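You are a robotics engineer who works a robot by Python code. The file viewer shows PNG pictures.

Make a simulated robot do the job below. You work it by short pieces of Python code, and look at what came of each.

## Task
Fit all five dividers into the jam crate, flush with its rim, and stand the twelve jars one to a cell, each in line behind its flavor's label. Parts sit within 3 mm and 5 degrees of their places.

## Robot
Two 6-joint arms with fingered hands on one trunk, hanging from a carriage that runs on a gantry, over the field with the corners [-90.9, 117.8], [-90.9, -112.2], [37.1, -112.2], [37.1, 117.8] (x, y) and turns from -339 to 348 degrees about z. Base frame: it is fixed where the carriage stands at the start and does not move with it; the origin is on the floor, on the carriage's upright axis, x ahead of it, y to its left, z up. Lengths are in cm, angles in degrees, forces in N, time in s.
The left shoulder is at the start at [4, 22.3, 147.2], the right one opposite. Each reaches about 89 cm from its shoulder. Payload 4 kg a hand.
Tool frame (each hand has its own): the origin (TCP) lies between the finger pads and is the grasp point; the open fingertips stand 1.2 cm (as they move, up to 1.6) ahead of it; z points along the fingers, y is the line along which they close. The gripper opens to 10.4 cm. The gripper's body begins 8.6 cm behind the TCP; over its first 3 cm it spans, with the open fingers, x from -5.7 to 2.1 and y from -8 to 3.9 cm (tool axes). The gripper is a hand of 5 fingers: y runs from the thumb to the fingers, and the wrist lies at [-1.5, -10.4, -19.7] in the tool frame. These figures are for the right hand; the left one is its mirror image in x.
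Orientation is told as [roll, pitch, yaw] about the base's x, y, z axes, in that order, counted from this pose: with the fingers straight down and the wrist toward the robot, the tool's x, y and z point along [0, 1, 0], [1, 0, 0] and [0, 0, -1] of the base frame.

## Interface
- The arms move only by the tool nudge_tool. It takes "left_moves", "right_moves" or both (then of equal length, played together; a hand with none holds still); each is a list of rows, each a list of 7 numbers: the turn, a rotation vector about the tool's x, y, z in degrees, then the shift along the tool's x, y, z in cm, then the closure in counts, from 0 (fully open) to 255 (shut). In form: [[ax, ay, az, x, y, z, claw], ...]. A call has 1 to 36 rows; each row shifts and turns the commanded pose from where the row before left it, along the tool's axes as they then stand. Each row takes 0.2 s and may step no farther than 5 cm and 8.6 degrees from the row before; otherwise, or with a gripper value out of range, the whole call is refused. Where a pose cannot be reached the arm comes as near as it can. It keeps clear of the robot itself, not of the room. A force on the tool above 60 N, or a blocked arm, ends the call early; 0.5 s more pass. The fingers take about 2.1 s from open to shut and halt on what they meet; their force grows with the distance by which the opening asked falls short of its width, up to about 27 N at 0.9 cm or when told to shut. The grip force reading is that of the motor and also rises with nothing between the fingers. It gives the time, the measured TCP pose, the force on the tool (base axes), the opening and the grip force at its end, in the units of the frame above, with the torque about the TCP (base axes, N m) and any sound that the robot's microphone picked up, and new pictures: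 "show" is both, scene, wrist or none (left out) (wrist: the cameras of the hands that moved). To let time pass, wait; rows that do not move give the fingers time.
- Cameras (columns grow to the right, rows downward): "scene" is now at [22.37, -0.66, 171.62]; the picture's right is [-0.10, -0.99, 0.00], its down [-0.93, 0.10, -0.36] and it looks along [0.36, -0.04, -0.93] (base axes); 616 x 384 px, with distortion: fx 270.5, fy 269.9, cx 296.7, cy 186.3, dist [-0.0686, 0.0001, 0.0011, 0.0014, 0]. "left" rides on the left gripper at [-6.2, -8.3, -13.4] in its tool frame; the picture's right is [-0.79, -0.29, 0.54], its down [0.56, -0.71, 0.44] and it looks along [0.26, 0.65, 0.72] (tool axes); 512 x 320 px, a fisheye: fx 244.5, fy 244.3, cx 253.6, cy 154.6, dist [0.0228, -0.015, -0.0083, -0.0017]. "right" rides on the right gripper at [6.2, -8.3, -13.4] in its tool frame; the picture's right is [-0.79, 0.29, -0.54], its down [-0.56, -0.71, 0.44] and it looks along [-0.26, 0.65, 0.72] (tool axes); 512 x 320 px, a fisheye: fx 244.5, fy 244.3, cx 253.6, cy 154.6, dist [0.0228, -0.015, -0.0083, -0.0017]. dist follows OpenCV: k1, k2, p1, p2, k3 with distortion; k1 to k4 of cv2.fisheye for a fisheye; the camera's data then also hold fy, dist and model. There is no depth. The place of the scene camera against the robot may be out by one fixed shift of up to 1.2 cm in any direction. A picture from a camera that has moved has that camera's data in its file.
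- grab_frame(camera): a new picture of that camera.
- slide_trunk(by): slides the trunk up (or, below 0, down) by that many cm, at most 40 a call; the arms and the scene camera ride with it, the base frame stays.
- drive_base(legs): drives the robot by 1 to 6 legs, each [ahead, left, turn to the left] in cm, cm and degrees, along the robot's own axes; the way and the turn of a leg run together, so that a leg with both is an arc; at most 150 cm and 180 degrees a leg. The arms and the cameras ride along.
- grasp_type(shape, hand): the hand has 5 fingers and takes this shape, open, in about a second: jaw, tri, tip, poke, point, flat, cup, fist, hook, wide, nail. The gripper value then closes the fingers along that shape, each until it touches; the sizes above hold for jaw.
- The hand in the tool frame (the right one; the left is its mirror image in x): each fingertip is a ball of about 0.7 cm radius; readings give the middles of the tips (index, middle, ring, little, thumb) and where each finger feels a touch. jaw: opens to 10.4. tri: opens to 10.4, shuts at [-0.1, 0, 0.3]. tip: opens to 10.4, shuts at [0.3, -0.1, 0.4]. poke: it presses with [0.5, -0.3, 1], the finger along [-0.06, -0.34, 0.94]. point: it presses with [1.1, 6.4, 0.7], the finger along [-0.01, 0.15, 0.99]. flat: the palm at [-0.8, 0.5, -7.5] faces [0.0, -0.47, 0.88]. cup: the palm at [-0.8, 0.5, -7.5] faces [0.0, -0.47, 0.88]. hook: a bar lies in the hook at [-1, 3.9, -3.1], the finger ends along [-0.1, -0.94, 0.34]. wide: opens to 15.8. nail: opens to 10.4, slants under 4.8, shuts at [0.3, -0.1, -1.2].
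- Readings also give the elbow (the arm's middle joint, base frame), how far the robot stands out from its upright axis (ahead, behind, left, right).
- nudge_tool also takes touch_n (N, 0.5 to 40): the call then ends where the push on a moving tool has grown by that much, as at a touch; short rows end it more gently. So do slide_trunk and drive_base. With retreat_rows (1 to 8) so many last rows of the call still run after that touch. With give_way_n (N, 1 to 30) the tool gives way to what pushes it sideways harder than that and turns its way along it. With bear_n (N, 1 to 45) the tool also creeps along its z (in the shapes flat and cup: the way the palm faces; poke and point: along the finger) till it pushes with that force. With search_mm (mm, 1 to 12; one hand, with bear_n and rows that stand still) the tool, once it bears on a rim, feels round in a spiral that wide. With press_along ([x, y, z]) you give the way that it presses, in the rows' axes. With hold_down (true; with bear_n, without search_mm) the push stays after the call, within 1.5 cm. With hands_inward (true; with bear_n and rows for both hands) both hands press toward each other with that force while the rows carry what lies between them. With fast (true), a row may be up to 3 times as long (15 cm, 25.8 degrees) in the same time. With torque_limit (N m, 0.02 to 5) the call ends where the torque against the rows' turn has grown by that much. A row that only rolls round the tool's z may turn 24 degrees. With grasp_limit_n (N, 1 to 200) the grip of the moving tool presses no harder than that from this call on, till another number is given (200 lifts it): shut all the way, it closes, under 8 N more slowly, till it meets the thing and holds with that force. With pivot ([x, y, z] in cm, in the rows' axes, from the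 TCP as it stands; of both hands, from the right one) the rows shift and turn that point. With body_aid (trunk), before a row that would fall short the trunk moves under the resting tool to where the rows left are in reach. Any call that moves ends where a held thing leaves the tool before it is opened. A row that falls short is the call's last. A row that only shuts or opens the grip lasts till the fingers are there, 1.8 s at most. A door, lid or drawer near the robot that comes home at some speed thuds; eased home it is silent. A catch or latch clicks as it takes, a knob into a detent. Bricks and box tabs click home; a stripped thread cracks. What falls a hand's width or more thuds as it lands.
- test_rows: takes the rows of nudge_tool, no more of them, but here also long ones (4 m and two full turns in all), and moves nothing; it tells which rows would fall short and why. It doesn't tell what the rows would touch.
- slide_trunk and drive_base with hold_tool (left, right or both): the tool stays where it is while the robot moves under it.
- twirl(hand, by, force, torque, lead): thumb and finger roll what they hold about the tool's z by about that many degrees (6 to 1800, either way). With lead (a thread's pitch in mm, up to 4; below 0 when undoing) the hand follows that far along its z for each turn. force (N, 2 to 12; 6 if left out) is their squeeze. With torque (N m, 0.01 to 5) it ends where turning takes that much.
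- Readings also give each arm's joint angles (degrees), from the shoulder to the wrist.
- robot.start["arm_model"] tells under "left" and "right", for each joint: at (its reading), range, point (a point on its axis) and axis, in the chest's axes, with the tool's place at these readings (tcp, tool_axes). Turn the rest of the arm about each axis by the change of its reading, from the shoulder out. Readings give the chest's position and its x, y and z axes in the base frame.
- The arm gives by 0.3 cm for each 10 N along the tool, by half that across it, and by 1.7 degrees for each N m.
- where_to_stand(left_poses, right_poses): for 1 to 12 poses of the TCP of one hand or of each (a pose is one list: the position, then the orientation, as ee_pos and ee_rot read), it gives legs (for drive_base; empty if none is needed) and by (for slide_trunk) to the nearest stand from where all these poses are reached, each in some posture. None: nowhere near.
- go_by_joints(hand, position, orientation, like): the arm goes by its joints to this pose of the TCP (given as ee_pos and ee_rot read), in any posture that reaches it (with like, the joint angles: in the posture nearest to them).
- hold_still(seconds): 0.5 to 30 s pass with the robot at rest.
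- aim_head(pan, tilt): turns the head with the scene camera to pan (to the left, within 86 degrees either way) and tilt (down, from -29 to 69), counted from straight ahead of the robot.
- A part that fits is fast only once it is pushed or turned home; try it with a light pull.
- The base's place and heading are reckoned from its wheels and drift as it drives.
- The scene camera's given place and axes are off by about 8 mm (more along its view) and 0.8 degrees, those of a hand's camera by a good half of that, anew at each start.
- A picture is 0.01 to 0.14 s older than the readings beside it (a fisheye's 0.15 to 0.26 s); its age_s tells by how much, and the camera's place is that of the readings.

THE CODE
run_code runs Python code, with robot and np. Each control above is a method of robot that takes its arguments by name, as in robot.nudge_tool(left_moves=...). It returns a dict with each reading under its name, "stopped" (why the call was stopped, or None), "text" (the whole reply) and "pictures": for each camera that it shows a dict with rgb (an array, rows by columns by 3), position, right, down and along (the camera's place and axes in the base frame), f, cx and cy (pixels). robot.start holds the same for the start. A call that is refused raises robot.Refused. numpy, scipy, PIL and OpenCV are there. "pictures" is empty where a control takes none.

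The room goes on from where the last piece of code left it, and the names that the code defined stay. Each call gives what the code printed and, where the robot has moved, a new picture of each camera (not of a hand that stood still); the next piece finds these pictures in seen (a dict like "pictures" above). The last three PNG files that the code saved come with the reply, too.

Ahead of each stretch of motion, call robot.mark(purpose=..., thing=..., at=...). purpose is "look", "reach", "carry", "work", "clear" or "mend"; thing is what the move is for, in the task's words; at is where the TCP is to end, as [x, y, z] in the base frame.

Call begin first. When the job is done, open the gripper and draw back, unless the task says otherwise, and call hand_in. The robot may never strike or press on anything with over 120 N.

Request:
begin()

```text
The code runs in /workdir/runs/start0.
time: 0.0
left_ee_pos: [51.89, 36.27, 110.93]
left_ee_rot: [0.0, 0.0, 0.1]
left_wrist_force: [-1.2, -0.6, 0.3]
left_wrist_torque: [-0.03, 0.02, 0.01]
left_gripper_width: 10.35
left_grasp_force: 0.1
left_shape: jaw
left_fingertips: [[-1.07, 5.77, 0.31], [0.99, 5.95, 0.43], [3.08, 5.86, 0.0], [5.49, 5.48, -1.83], [-0.02, -5.99, 0.23]]
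left_joint angles: [11.4, 21.2, 0.0, 112.0, 19.1, -85.0, 7.8]
left_elbow: [13.39, 34.58, 116.01]
right_ee_pos: [59.15, -42.42, 103.73]
right_ee_rot: [0.0, 0.1, 0.1]
right_wrist_force: [-0.2, 0.4, -0.3]
right_wrist_torque: [0.01, -0.01, 0.0]
right_gripper_width: 10.38
right_grasp_force: 0.1
right_shape: jaw
right_fingertips: [[1.13, 5.85, 0.31], [-0.98, 5.84, 0.34], [-3.15, 5.85, 0.03], [-5.48, 5.53, -1.82], [-0.03, -5.92, 0.24]]
right_joint angles: [21.5, 21.8, 0.0, 82.6, 22.8, -67.6, -3.0]
right_elbow: [18.18, -35.27, 118.51]
trunk travel left (down, up): [-72.5, 7.5]
robot x, y, heading: [-0.14, 0.04, -0.1]
stands out: [66.8, 9.4, 42.5, 48.7]
chest position: [0.01, 0.01, 147.26]
chest axes: [[1.0, 0.0, 0.0], [0.0, 1.0, 0.0], [0.0, 0.0, 1.0]]
head pan, tilt: [-5.9, 68.8]
at 0 s; pictures: scene, right, left
```

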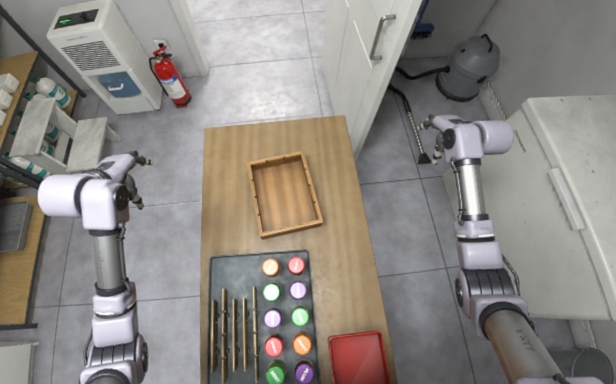

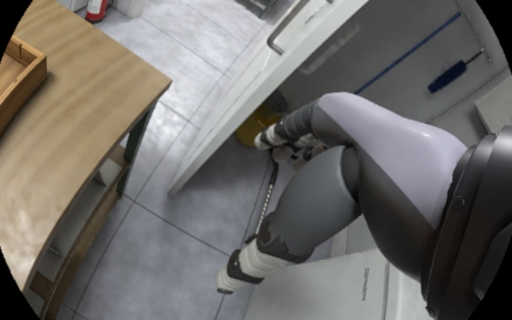

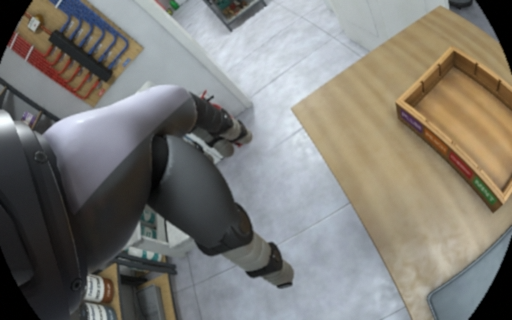

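```python
import numpy as np, cv2, os
from PIL import Image
print(robot.start.keys())
P=robot.start['pictures']
for k,v in P.items():
    print(k,{a:(b if a!='rgb' else b.shape) for a,b in v.items()})
print(robot.start['arm_model'])
def crop(im,box,s,name):
    x0,y0,x1,y1=box
    c=cv2.resize(im[y0:y1,x0:x1],None,fx=s,fy=s,interpolation=cv2.INTER_CUBIC)
    Image.fromarray(c).save(name)
crop(P['scene']['rgb'],(190,230,400,384),6,'a.png')
crop(P['scene']['rgb'],(230,135,350,255),8,'b.png')
crop(P['left']['rgb'],(380,30,512,220),6,'c.png')
print(os.getcwd(),os.listdir('.'))
```

```text
dict_keys(['stopped', 'text', 'time', 'left_ee_pos', 'left_ee_rot', 'left_wrist_force', 'left_wrist_torque', 'left_gripper_width', 'left_grasp_force', 'left_shape', 'left_fingertips', 'left_joint angles', 'left_elbow', 'right_ee_pos', 'right_ee_rot', 'right_wrist_force', 'right_wrist_torque', 'right_gripper_width', 'right_grasp_force', 'right_shape', 'right_fingertips', 'right_joint angles', 'right_elbow', 'trunk travel left (down, up)', 'robot x, y, heading', 'stands out', 'chest position', 'chest axes', 'head pan, tilt', 'pictures', 'arm_model'])
scene {'position': array([ 22.37,  -0.66, 171.62]), 'right': array([-0.1023, -0.9948,  0.    ]), 'down': array([-0.9271,  0.0954, -0.3624]), 'along': array([ 0.3605, -0.0371, -0.932 ]), 'f': 270.5, 'cx': 296.7, 'cy': 186.3, 'fy': 269.9, 'dist': array([-0.0686,  0.0001,  0.0011,  0.0014,  0.    ]), 'model': 'radial', 'age_s': 0.047, 'rgb': (384, 616, 3)}
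right {'position': array([ 51.04, -36.3 , 117.08]), 'right': array([ 0.2905, -0.7874,  0.5437]), 'down': array([-0.7064, -0.5597, -0.4333]), 'along': array([ 0.6456, -0.2581, -0.7187]), 'f': 244.5, 'cx': 253.6, 'cy': 154.6, 'fy': 244.3, 'dist': array([ 0.0228, -0.015 , -0.0083, -0.0017]), 'model': 'fisheye', 'age_s': 0.203, 'rgb': (320, 512, 3)}
left {'position': array([ 43.57,  30.  , 124.45]), 'right': array([-0.2882, -0.7891, -0.5424]), 'down': array([-0.7064,  0.5577, -0.4361]), 'along': array([ 0.6466,  0.2575, -0.7181]), 'f': 244.5, 'cx': 253.6, 'cy': 154.6, 'fy': 244.3, 'dist': array([ 0.0228, -0.015 , -0.0083, -0.0017]), 'model': 'fisheye', 'age_s': 0.246, 'rgb': (320, 512, 3)}
{'left': {'at': [11.36, 21.16, 0.0, 111.98, 19.07, -85.04, 7.8], 'range': [[-66.0, 170.0], [-23.0, 147.0], [0.0, 0.0], [2.0, 144.0], [-164.0, 164.0], [-115.0, 115.0], [-172.0, 172.0]], 'point': [[4.0, 15.24, 0.0], [4.0, 22.3, 0.0], [5.9, 26.03, -9.44], [13.29, 34.72, -30.87], [23.22, 34.4, -28.02], [41.55, 37.76, -16.49], [44.86, 37.76, -20.88]], 'axis': [[0.0, -1.0, 0.0], [0.9804, 0.0, 0.197], [0.0, 0.0, 0.0], [0.0711, -0.9326, -0.3539], [-0.8404, 0.1351, -0.5249], [-0.1084, -0.9908, -0.0816], [-0.6018, 0.0001, 0.7986]], 'slides': [False, False, False, False, False, False, False], 'tcp': [51.99, 36.26, -36.21], 'tool_axes': [[0.0, 1.0, -0.0001], [1.0, 0.0, 0.0], [0.0, -0.0001, -1.0]]}, 'right': {'at': [21.5, 21.84, 0.0, 82.58, 22.79, -67.64, -2.98], 'range': [[-66.0, 170.0], [-23.0, 147.0], [0.0, 0.0], [2.0, 144.0], [-164.0, 164.0], [-115.0, 115.0], [-172.0, 172.0]], 'point': [[4.0, -15.23, 0.0], [4.0, -22.3, 0.0], [7.51, -26.14, -8.91], [18.52, -35.1, -28.61], [28.74, -36.69, -28.85], [48.78, -43.95, -23.76], [52.09, -43.95, -28.15]], 'axis': [[0.0, -1.0, 0.0], [-0.9304, 0.0, -0.3665], [0.0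, 0.0, 0.0], [-0.1364, -0.9282, 0.3462], [0.9665, -0.048, 0.2519], [-0.0416, -0.9987, -0.0309], [0.6018, -0.0003, -0.7987]], 'slides': [False, False, False, False, False, False, False], 'tcp': [59.22, -42.46, -43.48], 'tool_axes': [[0.0, 1.0, -0.0004], [1.0, 0.0, 0.0], [0.0, -0.0004, -1.0]]}}
/workdir/runs/start0 ['now.json', '.link', '.new', 'a.png', '.mark', 'c.png', '.shown', 'printed.txt', 'pics', 'b.png']
at 0 s; pictures: a.png, b.png, c.png
```

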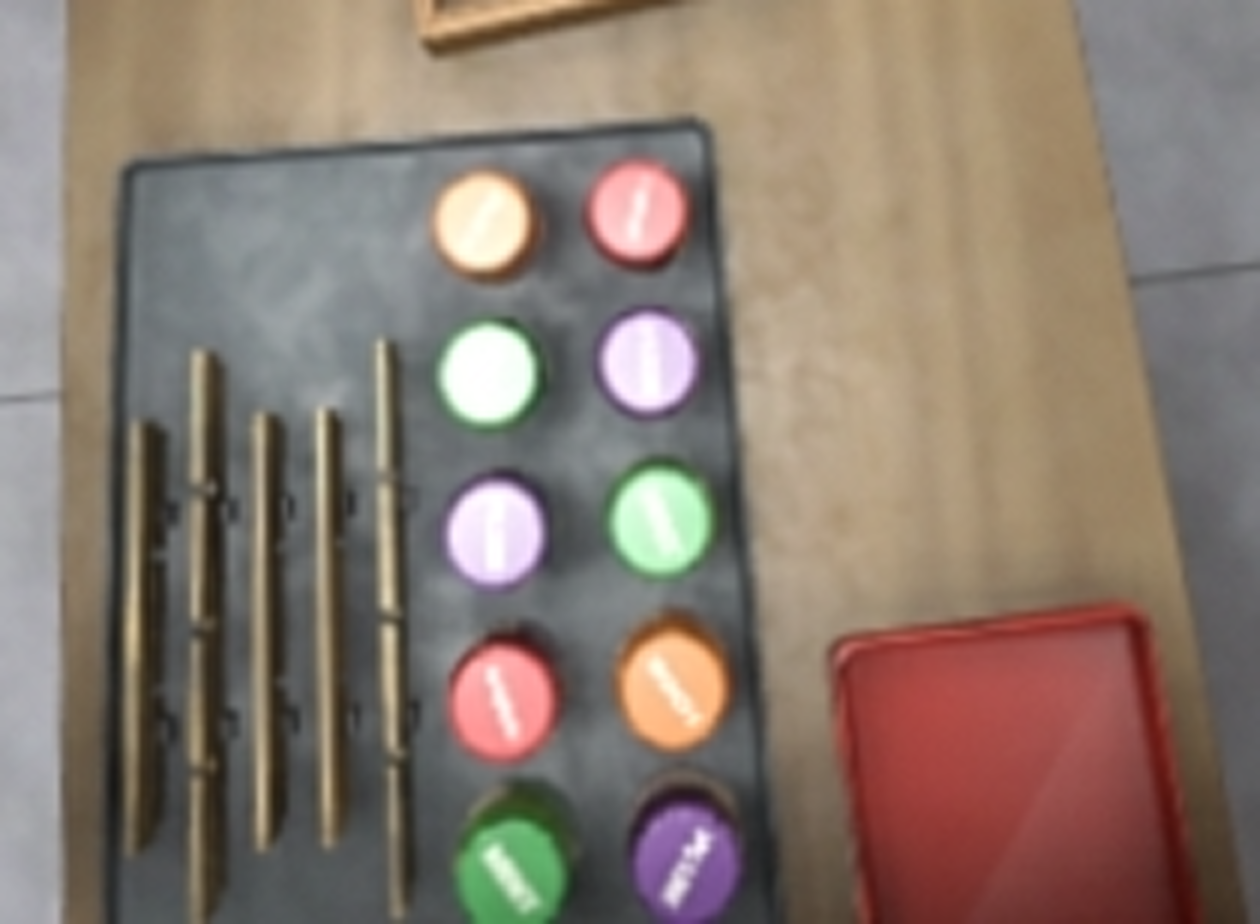

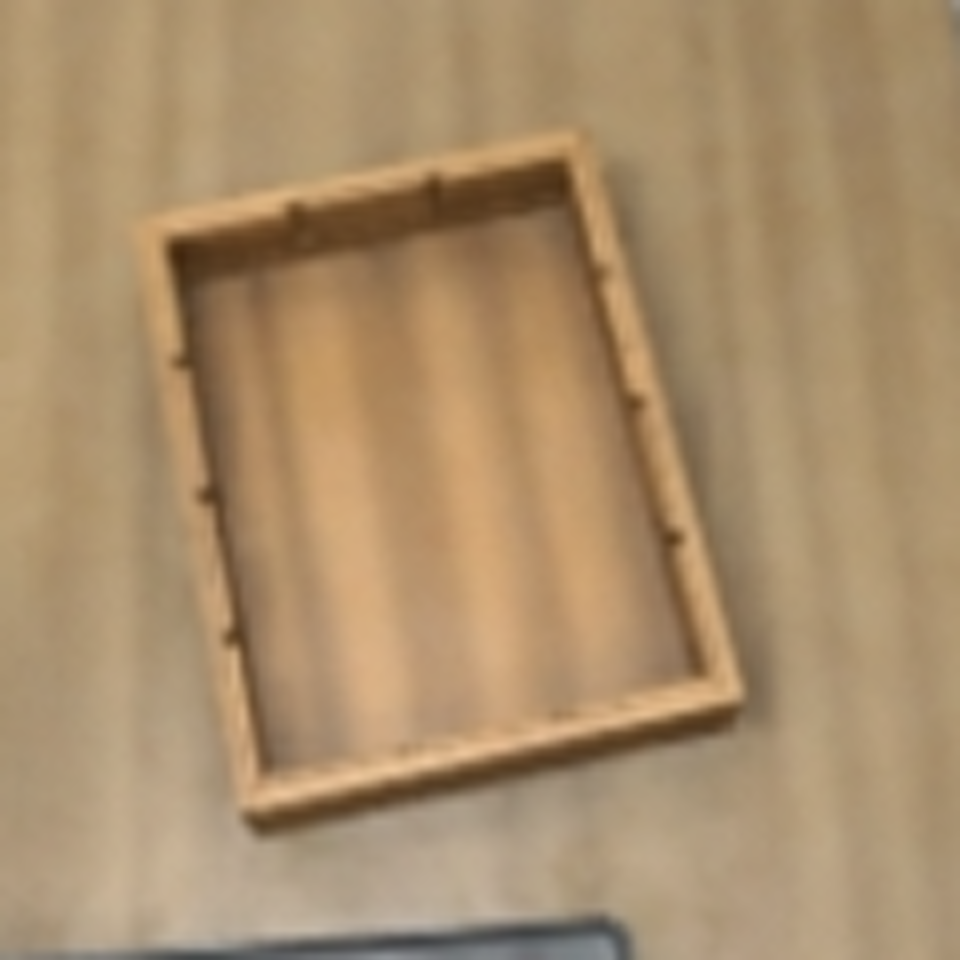

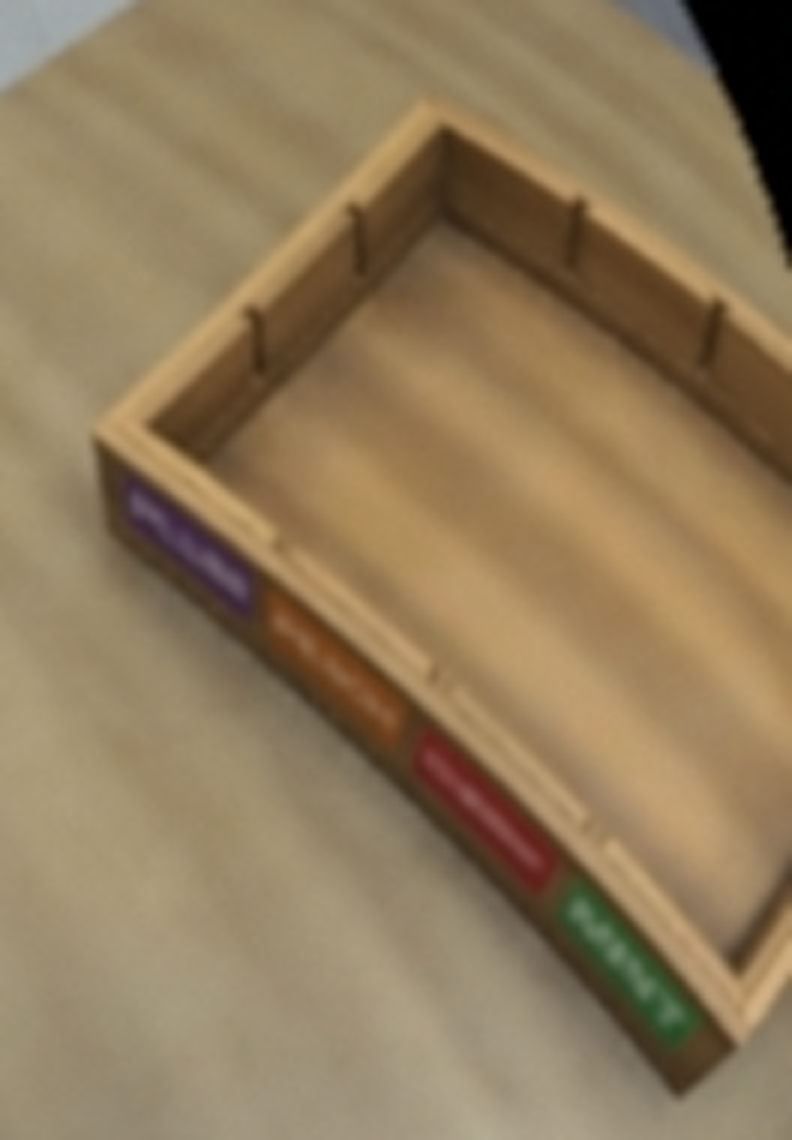

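```python
lib=r'''
import numpy as np, cv2
from PIL import Image
from scipy.spatial.transform import Rotation as Rot
def crop(im,box,s,name=None,grid=0,pts=None,gain=1.0):
    x0,y0,x1,y1=box
    c=cv2.resize(np.asarray(im[y0:y1,x0:x1],np.float32),None,fx=s,fy=s,interpolation=cv2.INTER_CUBIC)
    c=np.clip(c*gain,0,255).astype(np.uint8).copy()
    if grid:
        for x in range((x0//grid+1)*grid,x1,grid):
            X=int((x-x0+0.5)*s); cv2.line(c,(X,0),(X,8),(255,255,0),1); cv2.putText(c,str(x),(X-12,20),0,0.4,(255,255,0),1)
        for y in range((y0//grid+1)*grid,y1,grid):
            Y=int((y-y0+0.5)*s); cv2.line(c,(0,Y),(8,Y),(255,255,0),1); cv2.putText(c,str(y),(10,Y+4),0,0.4,(255,255,0),1)
    if pts is not None:
        for p in pts:
            cv2.drawMarker(c,(int(round((p[0]-x0+0.5)*s-0.5)),int(round((p[1]-y0+0.5)*s-0.5))),(0,255,255),cv2.MARKER_CROSS,9,1)
    if name: Image.fromarray(c).save(name)
    return c
def unc(p,box,s):
    p=np.array(p,float); return (p+0.5)/s-0.5+np.array(box[:2])
def camR(c):
    M=np.stack([c['right'],c['down'],c['along']],1)
    u,_,vt=np.linalg.svd(M); return u@vt
def proj(c,X):
    X=np.atleast_2d(np.array(X,float)); q=(X-c['position'])@camR(c)
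    d=c['dist']
    if c['model']=='fisheye':
        r=np.hypot(q[:,0],q[:,1]); th=np.arctan2(r,q[:,2])
        td=th*(1+d[0]*th**2+d[1]*th**4+d[2]*th**6+d[3]*th**8)
        k=td/np.maximum(r,1e-9); x=q[:,0]*k; y=q[:,1]*k
    else:
        a=q[:,0]/q[:,2]; b=q[:,1]/q[:,2]; r2=a*a+b*b
        k=1+d[0]*r2+d[1]*r2**2+d[4]*r2**3
        x=a*k+2*d[2]*a*b+d[3]*(r2+2*a*a); y=b*k+d[2]*(r2+2*b*b)+2*d[3]*a*b
    return np.stack([c['f']*x+c['cx'],c['fy']*y+c['cy']],1)
def ray(c,p):
    p=np.atleast_2d(np.array(p,float)); d=c['dist']
    x=(p[:,0]-c['cx'])/c['f']; y=(p[:,1]-c['cy'])/c['fy']
    if c['model']=='fisheye':
        td=np.hypot(x,y); th=td.copy()
        for i in range(30):
            th=td/(1+d[0]*th**2+d[1]*th**4+d[2]*th**6+d[3]*th**8)
        k=np.sin(th)/np.maximum(td,1e-9); q=np.stack([x*k,y*k,np.cos(th)],1)
    else:
        a,b=x.copy(),y.copy()
        for i in range(30):
            r2=a*a+b*b; k=1+d[0]*r2+d[1]*r2**2+d[4]*r2**3
            a,b=(x-2*d[2]*a*b-d[3]*(r2+2*a*a))/k,(y-d[2]*(r2+2*b*b)-2*d[3]*a*b)/k
        q=np.stack([a,b,np.ones_like(a)],1); q/=np.linalg.norm(q,axis=1)[:,None]
    return q@camR(c).T
def onz(c,p,z):
    r=ray(c,p); t=(z-c['position'][2])/r[:,2]; return c['position']+r*t[:,None]
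def tri(obs):
    A=np.zeros((3,3)); b=np.zeros(3)
    for c,p in obs:
        r=ray(c,p)[0]; M=np.eye(3)-np.outer(r,r); A+=M; b+=M@c['position']
    X=np.linalg.solve(A,b)
    return X,[np.round(proj(c,X)[0]-p,2) for c,p in obs]
def ortho(c,z,xr,yr,res=0.05,im=None):
    xs=np.arange(xr[1],xr[0],-res); ys=np.arange(yr[1],yr[0],-res)
    Y,X=np.meshgrid(ys,xs); P=np.stack([X.ravel(),Y.ravel(),np.full(X.size,z)],1)
    uv=proj(c,P).astype(np.float32).reshape(X.shape+(2,))
    o=cv2.remap(np.asarray(c['rgb'] if im is None else im,np.float32),uv[...,0],uv[...,1],cv2.INTER_CUBIC)
    return np.clip(o,0,255).astype(np.uint8)
'''
open('lib.py','w').write(lib); exec(lib)
def avg(cam,n=6):
    fr=[robot.grab_frame(camera=cam) for i in range(n)]
    c=dict(fr[-1]['pictures'][cam]); c['rgb']=np.mean([f['pictures'][cam]['rgb'].astype(np.float32) for f in fr],0)
    return c
r=robot.grab_frame(camera='scene'); print(r['text'])
S0=avg('scene'); L0=avg('left'); R0=avg('right')
r=robot.grab_frame(camera='scene'); print(r['text'])
crop(S0['rgb'],(235,140,335,250),10,'a.png',grid=10)
crop(L0['rgb'],(385,35,512,220),6,'b.png',grid=10)
crop(R0['rgb'],(0,20,190,160),6,'c.png',grid=10)
```

```text
taken
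taken
at 0 s; pictures: a.png, b.png, c.png
```

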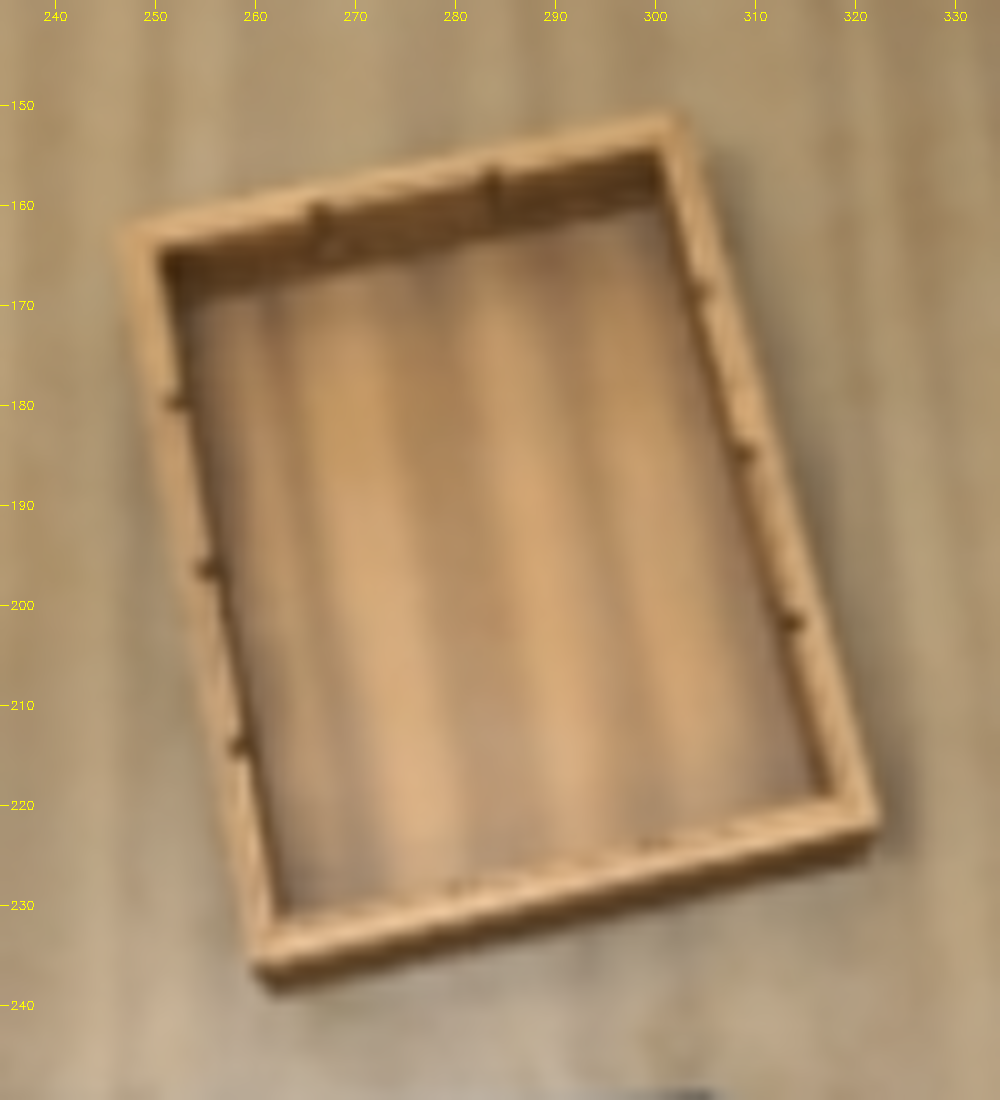

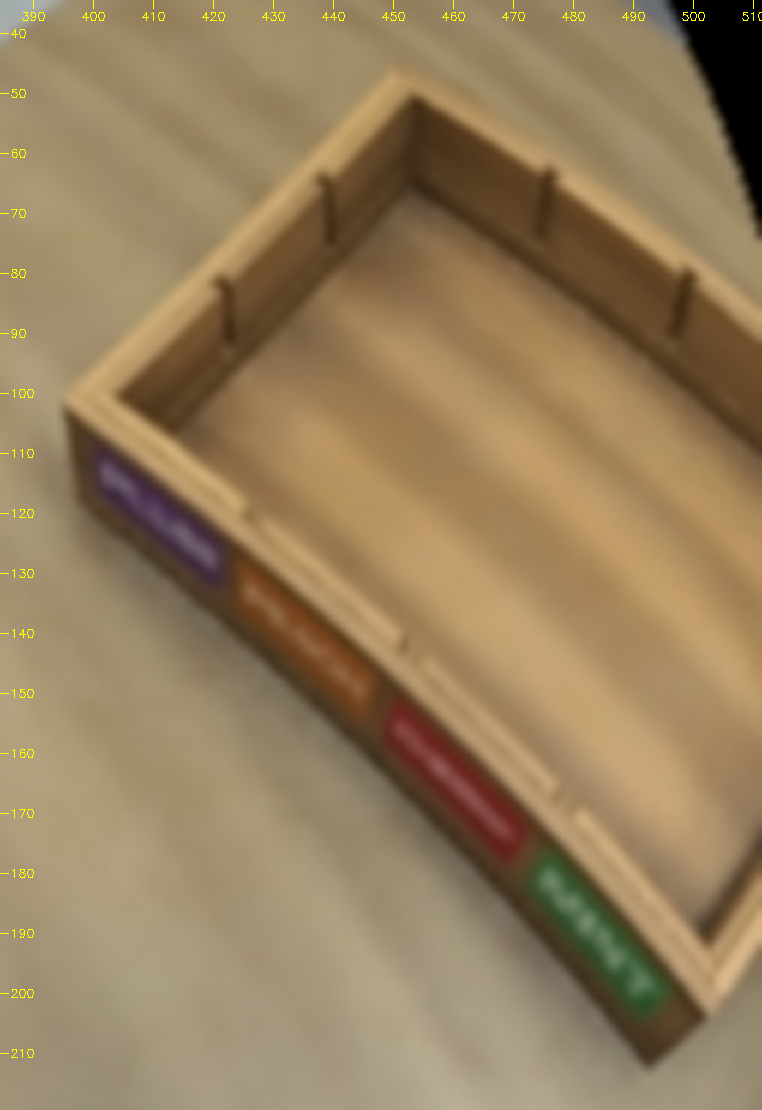

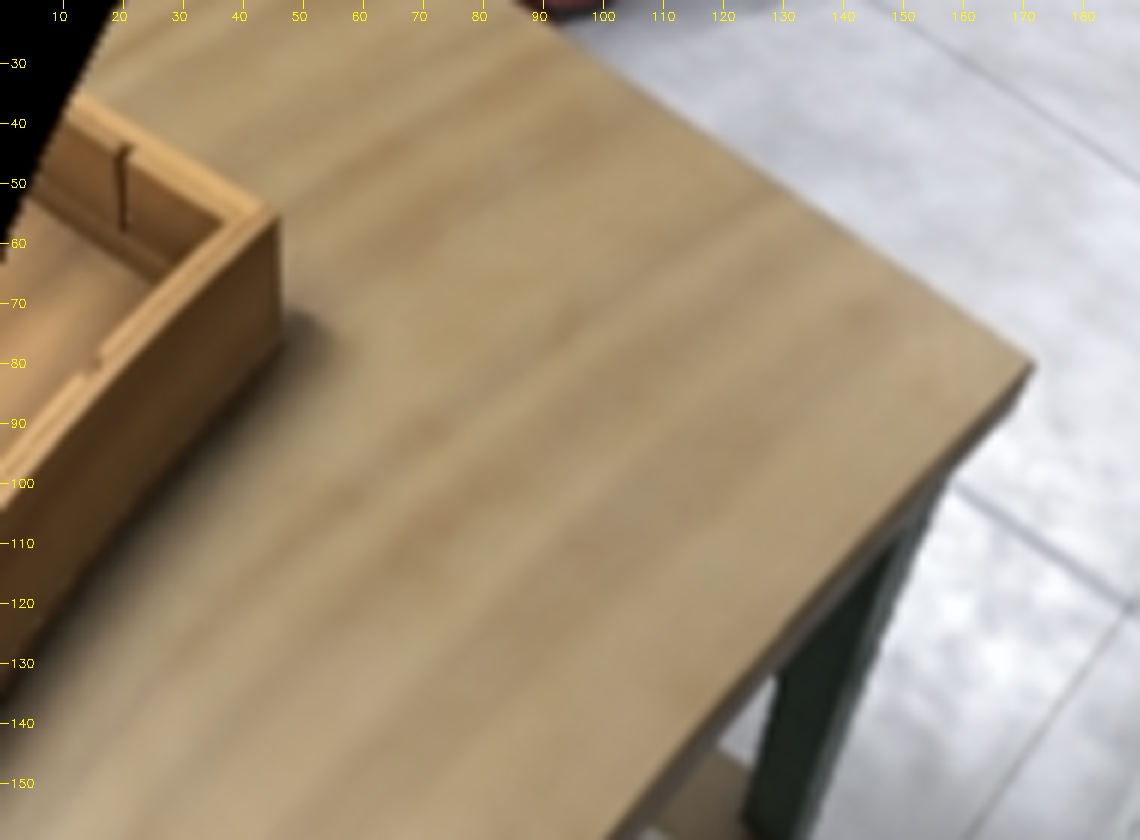

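```python
bs=(235,140,335,250); bl=(385,35,512,220); br=(0,20,190,160)
s=lambda p:unc(p,bs,10); l=lambda p:unc(p,bl,6); rr=lambda p:unc(p,br,6)
pts={
'oFL':[(S0,s((122,226))),(L0,l((63,401)))],
'iFL':[(S0,s((157,248))),(L0,l((114,396)))],
'oFR':[(S0,s((682,114))),(L0,l((402,66))),(R0,rr((277,210)))],
'iFR':[(S0,s((659,149))),(L0,l((412,92))),(R0,rr((230,220)))],
'oNL':[(S0,s((251,968))),(L0,l((711,1019)))],
'iNL':[(S0,s((283,918))),(L0,l((702,948)))],
'bNL':[(S0,s((273,996))),(L0,l((650,1068)))],
'gF1':[(S0,s((320,212))),(L0,l((224,284)))],
'gF2':[(S0,s((492,178))),(L0,l((326,181))),(R0,rr((124,151)))],
'gR1':[(S0,s((700,292))),(L0,l((548,174))),(R0,rr((92,371)))],
'gR2':[(S0,s((745,455))),(L0,l((688,276)))],
'gL1':[(S0,s((177,403))),(L0,l((252,516)))],
'gL2':[(S0,s((208,570))),(L0,l((412,650)))],
'gL3':[(S0,s((240,747))),(L0,l((567,803)))],
'tFR':[(S0,np.array((345,115.5))),(R0,rr((1035,364))),(L0,np.array((440.5,6)))],
'tFL':[(S0,np.array((204,128))),(L0,np.array((291,108)))],
}
for k,o in pts.items():
    X,e=tri(o); print(k,X.round(2),e)
```

```text
oFL [68.68 13.17 83.99] [array([-0.96, -2.92]), array([4.15, 3.91])]
iFL [67.55 11.87 84.2 ] [array([-0.88, -2.94]), array([4.07, 4.02])]
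oFR [70.55 -7.19 85.26] [array([-1.74, -3.07]), array([3.75, 2.16]), array([-0.23,  2.04])]
iFR [69.3  -6.25 85.26] [array([-1.64, -3.33]), array([3.96, 2.61]), array([-0.34,  1.95])]
oNL [40.99  9.52 82.86] [array([ 0.64, -2.1 ]), array([0.68, 4.24])]
iNL [42.67  8.4  82.64] [array([ 0.59, -2.26]), array([0.96, 4.45])]
bNL [41.13  9.49 76.95] [array([ 0.64, -1.99]), array([0.56, 3.82])]
gF1 [68.31  5.89 84.36] [array([-0.85, -2.96]), array([3.98, 3.93])]
gF2 [68.72 -0.15 85.15] [array([-1.61, -3.14]), array([4.11, 2.67]), array([-0.24,  1.53])]
gR1 [63.34 -7.2  85.08] [array([-1.31, -2.89]), array([3.59, 3.04]), array([0.32, 1.14])]
gR2 [57.27 -8.51 84.21] [array([-0.21, -2.82]), array([2.69, 4.09])]
gL1 [61.57 11.32 83.61] [array([-0.44, -2.85]), array([3.4 , 4.42])]
gL2 [55.16 10.4  83.37] [array([-0.02, -2.66]), array([2.55, 4.61])]
gL3 [48.69  9.54 83.07] [array([ 0.34, -2.47]), array([1.71, 4.66])]
tFR [ 88.75 -26.6   79.03] [array([-2.33, -2.58]), array([0.61, 1.84]), array([3.18, 1.22])]
tFL [87.34 30.9  80.68] [array([-2.09, -2.02]), array([4.23, 1.36])]
at 0 s; pictures: none, as the robot has not moved
```

```python
b=(190,230,400,384); s6=lambda p:unc(p,b,6)
for n,p in dict(j1=(484,220),j2=(638,210),j3=(488,372),j4=(648,360),j5=(495,532),j6=(660,520),j7=(502,700),j8=(674,688),j9=(512,872),j10=(686,864)).items():
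    print(n,onz(S0,s6(p),85).round(1))
for n,p in dict(d1=[(137,425),(133,852)],d2=[(201,350),(200,925)],d3=[(262,412),(262,848)],d4=[(324,408),(330,845)],d5=[(383,340),(400,915)]).items():
    print(n,onz(S0,s6(p),83).round(1).tolist())
print('tray',onz(S0,s6([(125,160),(712,115),(832,645),(1148,600)]),79).round(1))
print('table',onz(S0,[(204,128),(345,115.5),(200,383),(397,383)],78).round(1))
Image.fromarray(cv2.resize(np.clip(S0['rgb'],0,255).astype(np.uint8),None,fx=2.4,fy=2.4,interpolation=cv2.INTER_CUBIC)).save('a.png')
Image.fromarray(cv2.resize(np.clip(R0['rgb']*1.3,0,255).astype(np.uint8),None,fx=2.6,fy=2.6,interpolation=cv2.INTER_CUBIC)).save('b.png')
Image.fromarray(cv2.resize(np.clip(L0['rgb']*1.3,0,255).astype(np.uint8),None,fx=2.6,fy=2.6,interpolation=cv2.INTER_CUBIC)).save('c.png')
import time
```

```text
j1 [[30.2  6.8 85. ]]
j2 [[29.9 -1.2 85. ]]
j3 [[22.8  7.1 85. ]]
j4 [[22.5 -0.9 85. ]]
j5 [[15.3  7.3 85. ]]
j6 [[15.1 -0.7 85. ]]
j7 [[ 7.8  7.6 85. ]]
j8 [[ 7.6 -0.6 85. ]]
j9 [[ 0.5  7.7 85. ]]
j10 [[ 0.  -0.3 85. ]]
d1 [[21.8, 25.4, 83.0], [2.3, 26.0, 83.0]]
d2 [[25.2, 22.1, 83.0], [-1.0, 22.9, 83.0]]
d3 [[21.9, 19.0, 83.0], [2.0, 19.8, 83.0]]
d4 [[21.8, 15.8, 83.0], [1.9, 16.5, 83.0]]
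d5 [[24.9, 12.6, 83.0], [-1.4, 13.4, 83.0]]
tray [[ 35.9  27.2  79. ]
 [ 35.2  -5.9  79. ]
 [  7.7  -8.9  79. ]
 [  7.9 -25.5  79. ]]
table [[ 88.2  30.9  78. ]
 [ 88.1 -27.6  78. ]
 [ -1.7  31.2  78. ]
 [ -7.7 -27.8  78. ]]
at 0 s; pictures: a.png, b.png, c.png
```

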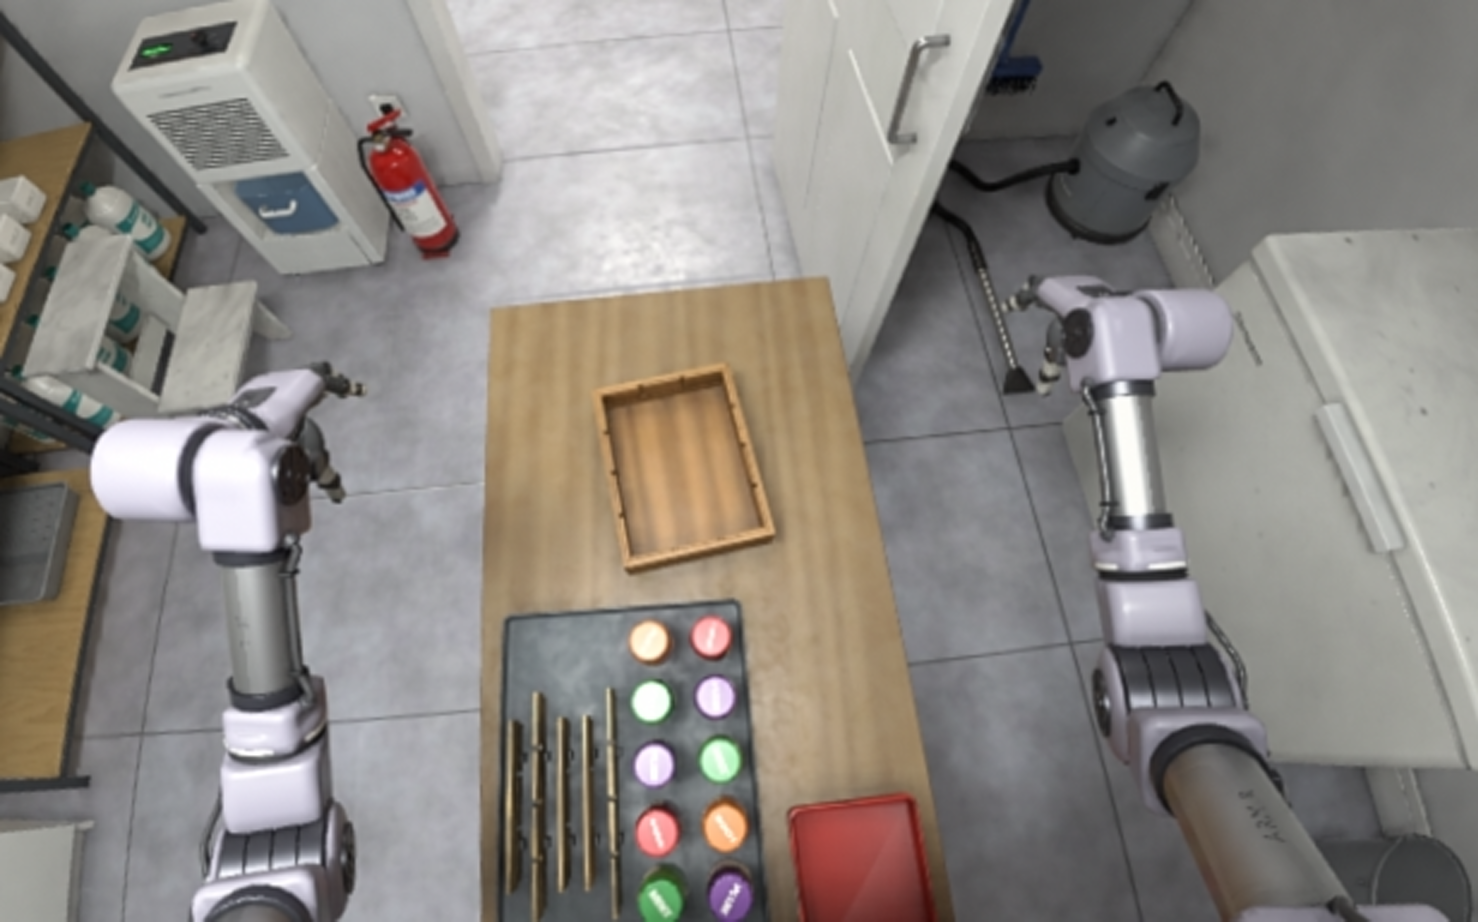

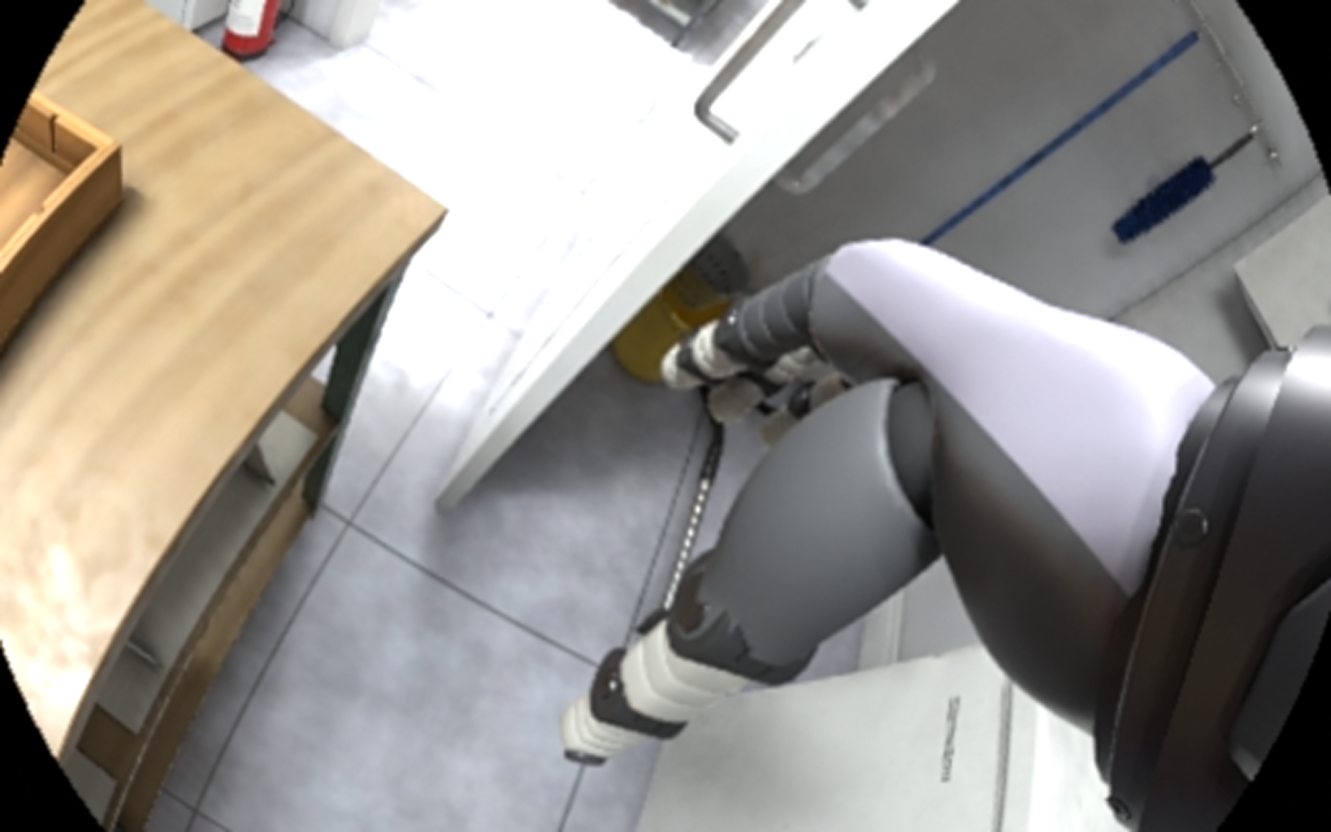

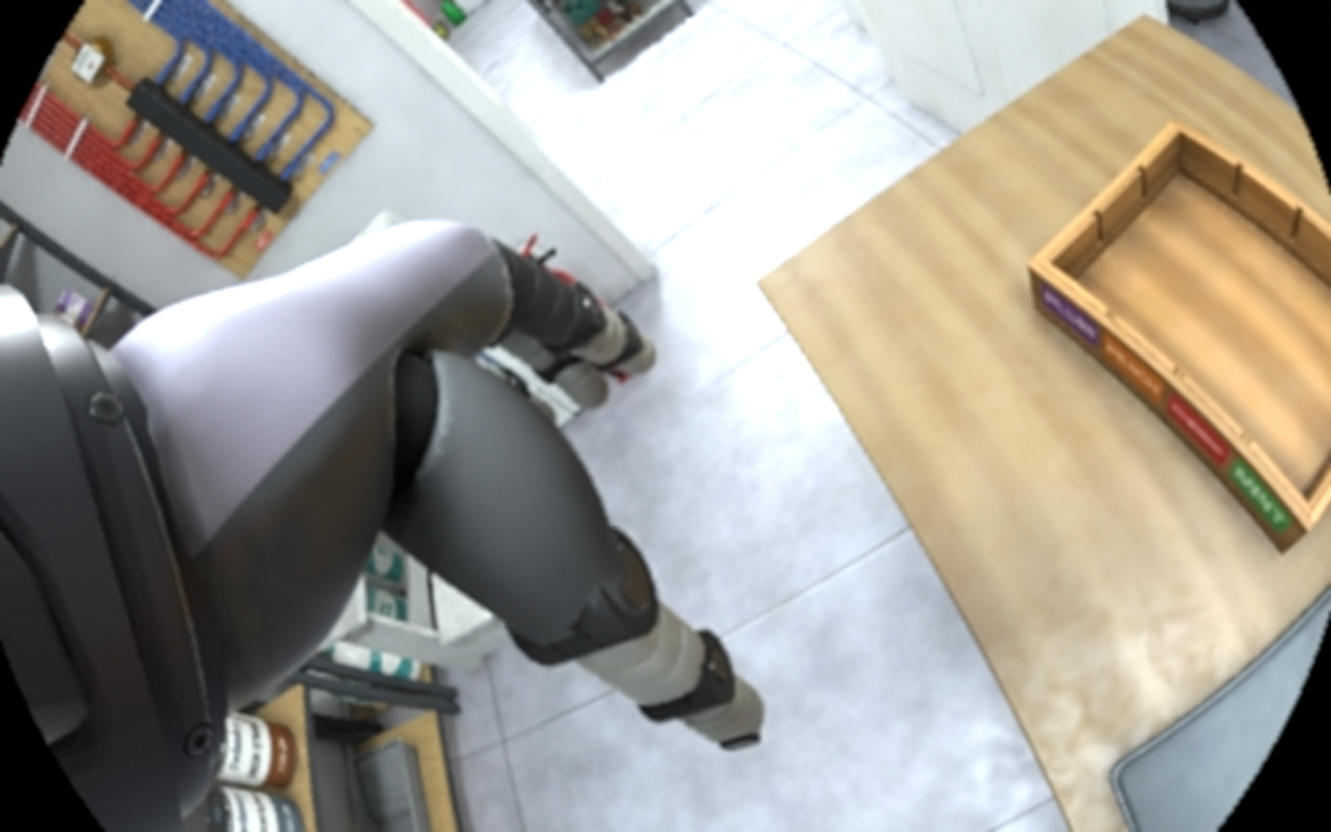

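```python
lib2=r'''
from scipy.optimize import least_squares
AM=robot.start['arm_model']
RREF=np.array([[0,1,0],[1,0,0],[0,0,-1.]]).T
def Rfrom(rpy): return Rot.from_euler('xyz',rpy,degrees=True).as_matrix()@RREF
def rpyfrom(R): return Rot.from_matrix(R@RREF.T).as_euler('xyz',degrees=True)
def rodr(a,t):
    K=np.array([[0,-a[2],a[1]],[a[2],0,-a[0]],[-a[1],a[0],0]]); return np.eye(3)+np.sin(t)*K+(1-np.cos(t))*K@K
JI=[0,1,3,4,5,6]
_AX={h:[np.array(a)/max(np.linalg.norm(a),1e-9) for a in AM[h]['axis']] for h in AM}
def fk(h,q,full=False):
    m=AM[h]; R=np.eye(3); t=np.zeros(3); ps=[]; ax=[]
    for i,j in enumerate(JI):
        a=_AX[h][j]; p=np.array(m['point'][j]); ps.append(R@p+t); ax.append(R@a)
        Rj=rodr(a,np.radians(q[i]-m['at'][j])); t=R@(p-Rj@p)+t; R=R@Rj
    P=R@np.array(m['tcp'])+t; T=R@np.array(m['tool_axes']).T
    return (P,T,ps,ax) if full else (P,T)
def ik(h,P,T,q0,it=60):
    q=np.array(q0,float)
    for i in range(it):
        p,t,ps,ax=fk(h,q,True)
        e=np.r_[P-p,20*Rot.from_matrix(T@t.T).as_rotvec()]
        if np.linalg.norm(e)<1e-3: break
        J=np.array([np.r_[np.cross(a,p-o),20*a] for a,o in zip(ax,ps)]).T
        dq=np.degrees(J.T@np.linalg.solve(J@J.T+0.5*np.eye(6),e)); dq*=min(1,15/max(abs(dq).max(),1e-9)); q+=dq
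    rg=np.array(AM[h]['range'])[JI]
    return q,np.linalg.norm(e),np.minimum(q-rg[:,0],rg[:,1]-q).min()
Q0={h:np.array(AM[h]['at'])[JI] for h in AM}
def reach(h,pos,yaw,stand=(0,0,0,147.26),q0=None,rp=(0,0)):
    Rb=Rot.from_euler('z',stand[2],degrees=True).as_matrix()
    P=Rb.T@(np.array(pos,float)-[stand[0],stand[1],stand[3]]); T=Rb.T@Rfrom([rp[0],rp[1],yaw])
    q=Q0[h] if q0 is None else q0
    p,t=fk(h,q); rv=Rot.from_matrix(T@t.T).as_rotvec()
    for s in (0.2,0.4,0.6,0.8,1):
        q,e,m=ik(h,p+(P-p)*s,Rot.from_rotvec(rv*s).as_matrix()@t,q,it=12 if s<1 else 60)
    return q,e,m
'''
open('lib2.py','w').write(lib2); exec(lib2)
for h,yaws in (('left',(-90,-45,0,45,90)),('right',(-45,0,45,90))):
  for yaw in yaws:
    print(h,yaw)
    for pos in ([12,26,83],[12,13,83],[-7,7,85],[-7,0,85],[15,7,85],[30,0,85],[46,8,84],[56,2,84],[66,-3,84]):
        q,e,m=reach(h,pos,yaw); print('  ',pos,q.round(0),round(e,1),round(m))
```

```text
left -90
   [12, 26, 83] [-38.  20. 109.  56. -70. -97.] 0.0 28
   [12, 13, 83] [ -37.   -8.  110.   31.  -79. -102.] 0.0 15
   [-7, 7, 85] [ -63.  -21.  114.   28.  -64. -124.] 0.0 2
   [-7, 0, 85] [ -64.  -35.  109.   19.  -62. -132.] 0.0 -12
   [15, 7, 85] [ -33.  -21.  110.   19.  -83. -104.] 0.0 2
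   [30, 0, 85] [ -9. -26.  89.  11. -82. -96.] 0.0 -3
   [46, 8, 84] [ 20. -10.  59.  29. -78. -93.] 0.0 13
   [56, 2, 84] [ 41. -13.  25.  28. -62. -92.] 3.4 10
   [66, -3, 84] [ 54. -14.   6.  25. -51. -86.] 12.2 4
left -45
   [12, 26, 83] [-49.  16. 112.  49. -38. -64.] 0.0 17
   [12, 13, 83] [-47. -12. 112.  30. -46. -74.] 0.0 11
   [-7, 7, 85] [ -71.  -20.  111.   54.  -34. -109.] 0.0 -5
   [-7, 0, 85] [ -72.  -32.  107.   51.  -35. -119.] 0.0 -9
   [15, 7, 85] [-45. -27. 113.  20. -51. -78.] 0.0 -4
   [30, 0, 85] [-22. -34.  96.   2. -52. -65.] 0.0 -11
   [46, 8, 84] [  5. -15.  76.  14. -55. -53.] 0.0 8
   [56, 2, 84] [ 28. -17.  40.  13. -41. -48.] 0.0 6
   [66, -3, 84] [ 51. -17.   3.   9. -23. -38.] 7.6 1
left 0
   [12, 26, 83] [-52.  -2. 105.  -0. -16.  -2.] 0.0 14
   [12, 13, 83] [-52. -27. 104.  -2. -15. -25.] 0.0 -4
   [-7, 7, 85] [ -73.  -13.   98.  158.  -12. -171.] 0.0 -7
   [-7, 0, 85] [ -73.  -24.   93.  152.  -17. -176.] 0.0 -7
   [15, 7, 85] [-51. -40. 105.  -4. -16. -36.] 0.0 -17
   [30, 0, 85] [-28. -41.  83. -54. -20.  14.] 0.0 -18
   [46, 8, 84] [ -1. -23.  70. -33. -34.  14.] 0.0 0
   [56, 2, 84] [ 23. -22.  34. -52. -28.  43.] 0.0 1
   [66, -3, 84] [ 40. -21.   5. -65. -17.  66.] 6.6 2
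left 45
   [12, 26, 83] [-50. -10.  94. -67. -29.  92.] 0.0 13
   [12, 13, 83] [-50. -27.  87. -99. -28. 109.] 0.0 -4
   [-7, 7, 85] [-72. -42.  95.  34.  22. -36.] 0.0 -19
   [-7, 0, 85] [-70. -49.  83.  21.  33. -28.] 0.0 -26
   [15, 7, 85] [ -50.  -37.   86. -109.  -29.  109.] 0.0 -14
   [30, 0, 85] [ -23.  -40.   68. -100.  -45.   98.] 0.0 -17
   [46, 8, 84] [  5. -26.  53. -73. -52.  87.] 0.0 -3
   [56, 2, 84] [ 43. -24.  -8. -78. -49. 121.] 1.7 -10
   [66, -3, 84] [ 45. -24.  -2. -71. -47. 112.] 10.0 -4
left 90
   [12, 26, 83] [-40. -18.  93. -62. -60. 114.] 0.0 5
   [12, 13, 83] [-41. -35.  82. -85. -57. 127.] 0.0 -12
   [-7, 7, 85] [ -66.  -38.   77. -112.  -47.  161.] 0.0 -15
   [-7, 0, 85] [ -63.  -43.   67. -121.  -53.  169.] 0.0 -20
   [15, 7, 85] [-39. -43.  78. -93. -60. 129.] 0.0 -20
   [30, 0, 85] [ -6. -40.  51. -83. -78. 133.] 0.0 -17
   [46, 8, 84] [ 26. -26.  22. -61. -78. 133.] 0.0 -3
   [56, 2, 84] [ 48. -26.  -7. -52. -75. 146.] 9.2 -9
   [66, -3, 84] [ 43. -25.  12. -51. -83. 136.] 18.6 -2
right -45
   [12, 26, 83] [  -8.  -47.    1. -123.  -76.  151.] 4.2 -24
   [12, 13, 83] [ -37.  -45.   46. -135.  -55.  138.] 0.0 -22
   [-7, 7, 85] [-65. -52.  69.  19.  44. -29.] 0.0 -29
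   [-7, 0, 85] [ -68.  -33.   72. -152.  -40.  162.] 0.0 -10
   [15, 7, 85] [ -45.  -46.   67. -134.  -42.  128.] 0.0 -23
   [30, 0, 85] [ -23.  -40.   68. -100.  -45.   98.] 0.0 -17
   [46, 8, 84] [ 28. -34.   5. -87. -60. 123.] 0.7 -11
   [56, 2, 84] [ 34. -27.  10. -76. -54. 111.] 3.6 -4
   [66, -3, 84] [ 51. -20. -12. -68. -42. 113.] 7.9 -14
right 0
   [12, 26, 83] [ -25.  -43.   26. -153.  -46.  121.] 0.0 -20
   [12, 13, 83] [-50. -55.  78.  16.  10. -71.] 0.0 -32
   [-7, 7, 85] [ -70.  -31.   82.  158.  -24. -190.] 0.0 -18
   [-7, 0, 85] [ -73.  -24.   93.  152.  -17. -176.] 0.0 -7
   [15, 7, 85] [-52. -57.  91.   2.  -1. -58.] 0.2 -34
   [30, 0, 85] [-28. -41.  83. -54. -20.  14.] 0.0 -18
   [46, 8, 84] [  7. -33.  43. -76. -29.  56.] 0.0 -10
   [56, 2, 84] [ 27. -24.  22. -65. -26.  59.] 0.0 -1
   [66, -3, 84] [ 42. -16.   2. -69. -14.  71.] 4.2 0
right 45
   [12, 26, 83] [-38. -56.  59. -14.  -4. -74.] 1.2 -33
   [12, 13, 83] [-47. -52.  89.  10. -28. -97.] 0.0 -29
   [-7, 7, 85] [ -72.  -41.  101.   52.  -32. -131.] 0.0 -18
   [-7, 0, 85] [ -72.  -32.  107.   51.  -35. -119.] 0.0 -9
   [15, 7, 85] [-47. -50. 101.   8. -40. -93.] 0.0 -27
   [30, 0, 85] [-22. -34.  96.   2. -52. -65.] 0.0 -11
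   [46, 8, 84] [ 10. -31.  57.  -6. -40. -43.] 0.0 -8
   [56, 2, 84] [ 32. -20.  32.   9. -35. -44.] 0.0 3
   [66, -3, 84] [ 47. -13.  12.  19. -28. -49.] 5.7 10
right 90
   [12, 26, 83] [-27. -54.  58. -20. -38. -96.] 0.0 -31
   [12, 13, 83] [ -36.  -48.   86.   -5.  -58. -113.] 0.0 -25
   [-7, 7, 85] [ -64.  -46.  102.   12.  -55. -138.] 0.0 -23
   [-7, 0, 85] [ -64.  -35.  109.   19.  -62. -132.] 0.0 -12
   [15, 7, 85] [ -34.  -44.   97.   -2.  -71. -112.] 0.0 -21
   [30, 0, 85] [ -9. -26.  89.  11. -82. -96.] 0.0 -3
   [46, 8, 84] [ 28. -24.  38.  17. -62. -87.] 0.0 -1
   [56, 2, 84] [ 48. -15.  12.  29. -54. -92.] 4.4 8
   [66, -3, 84] [ 54. -10.   8.  29. -55. -92.] 10.8 6
at 0 s; pictures: none, as the robot has not moved
```

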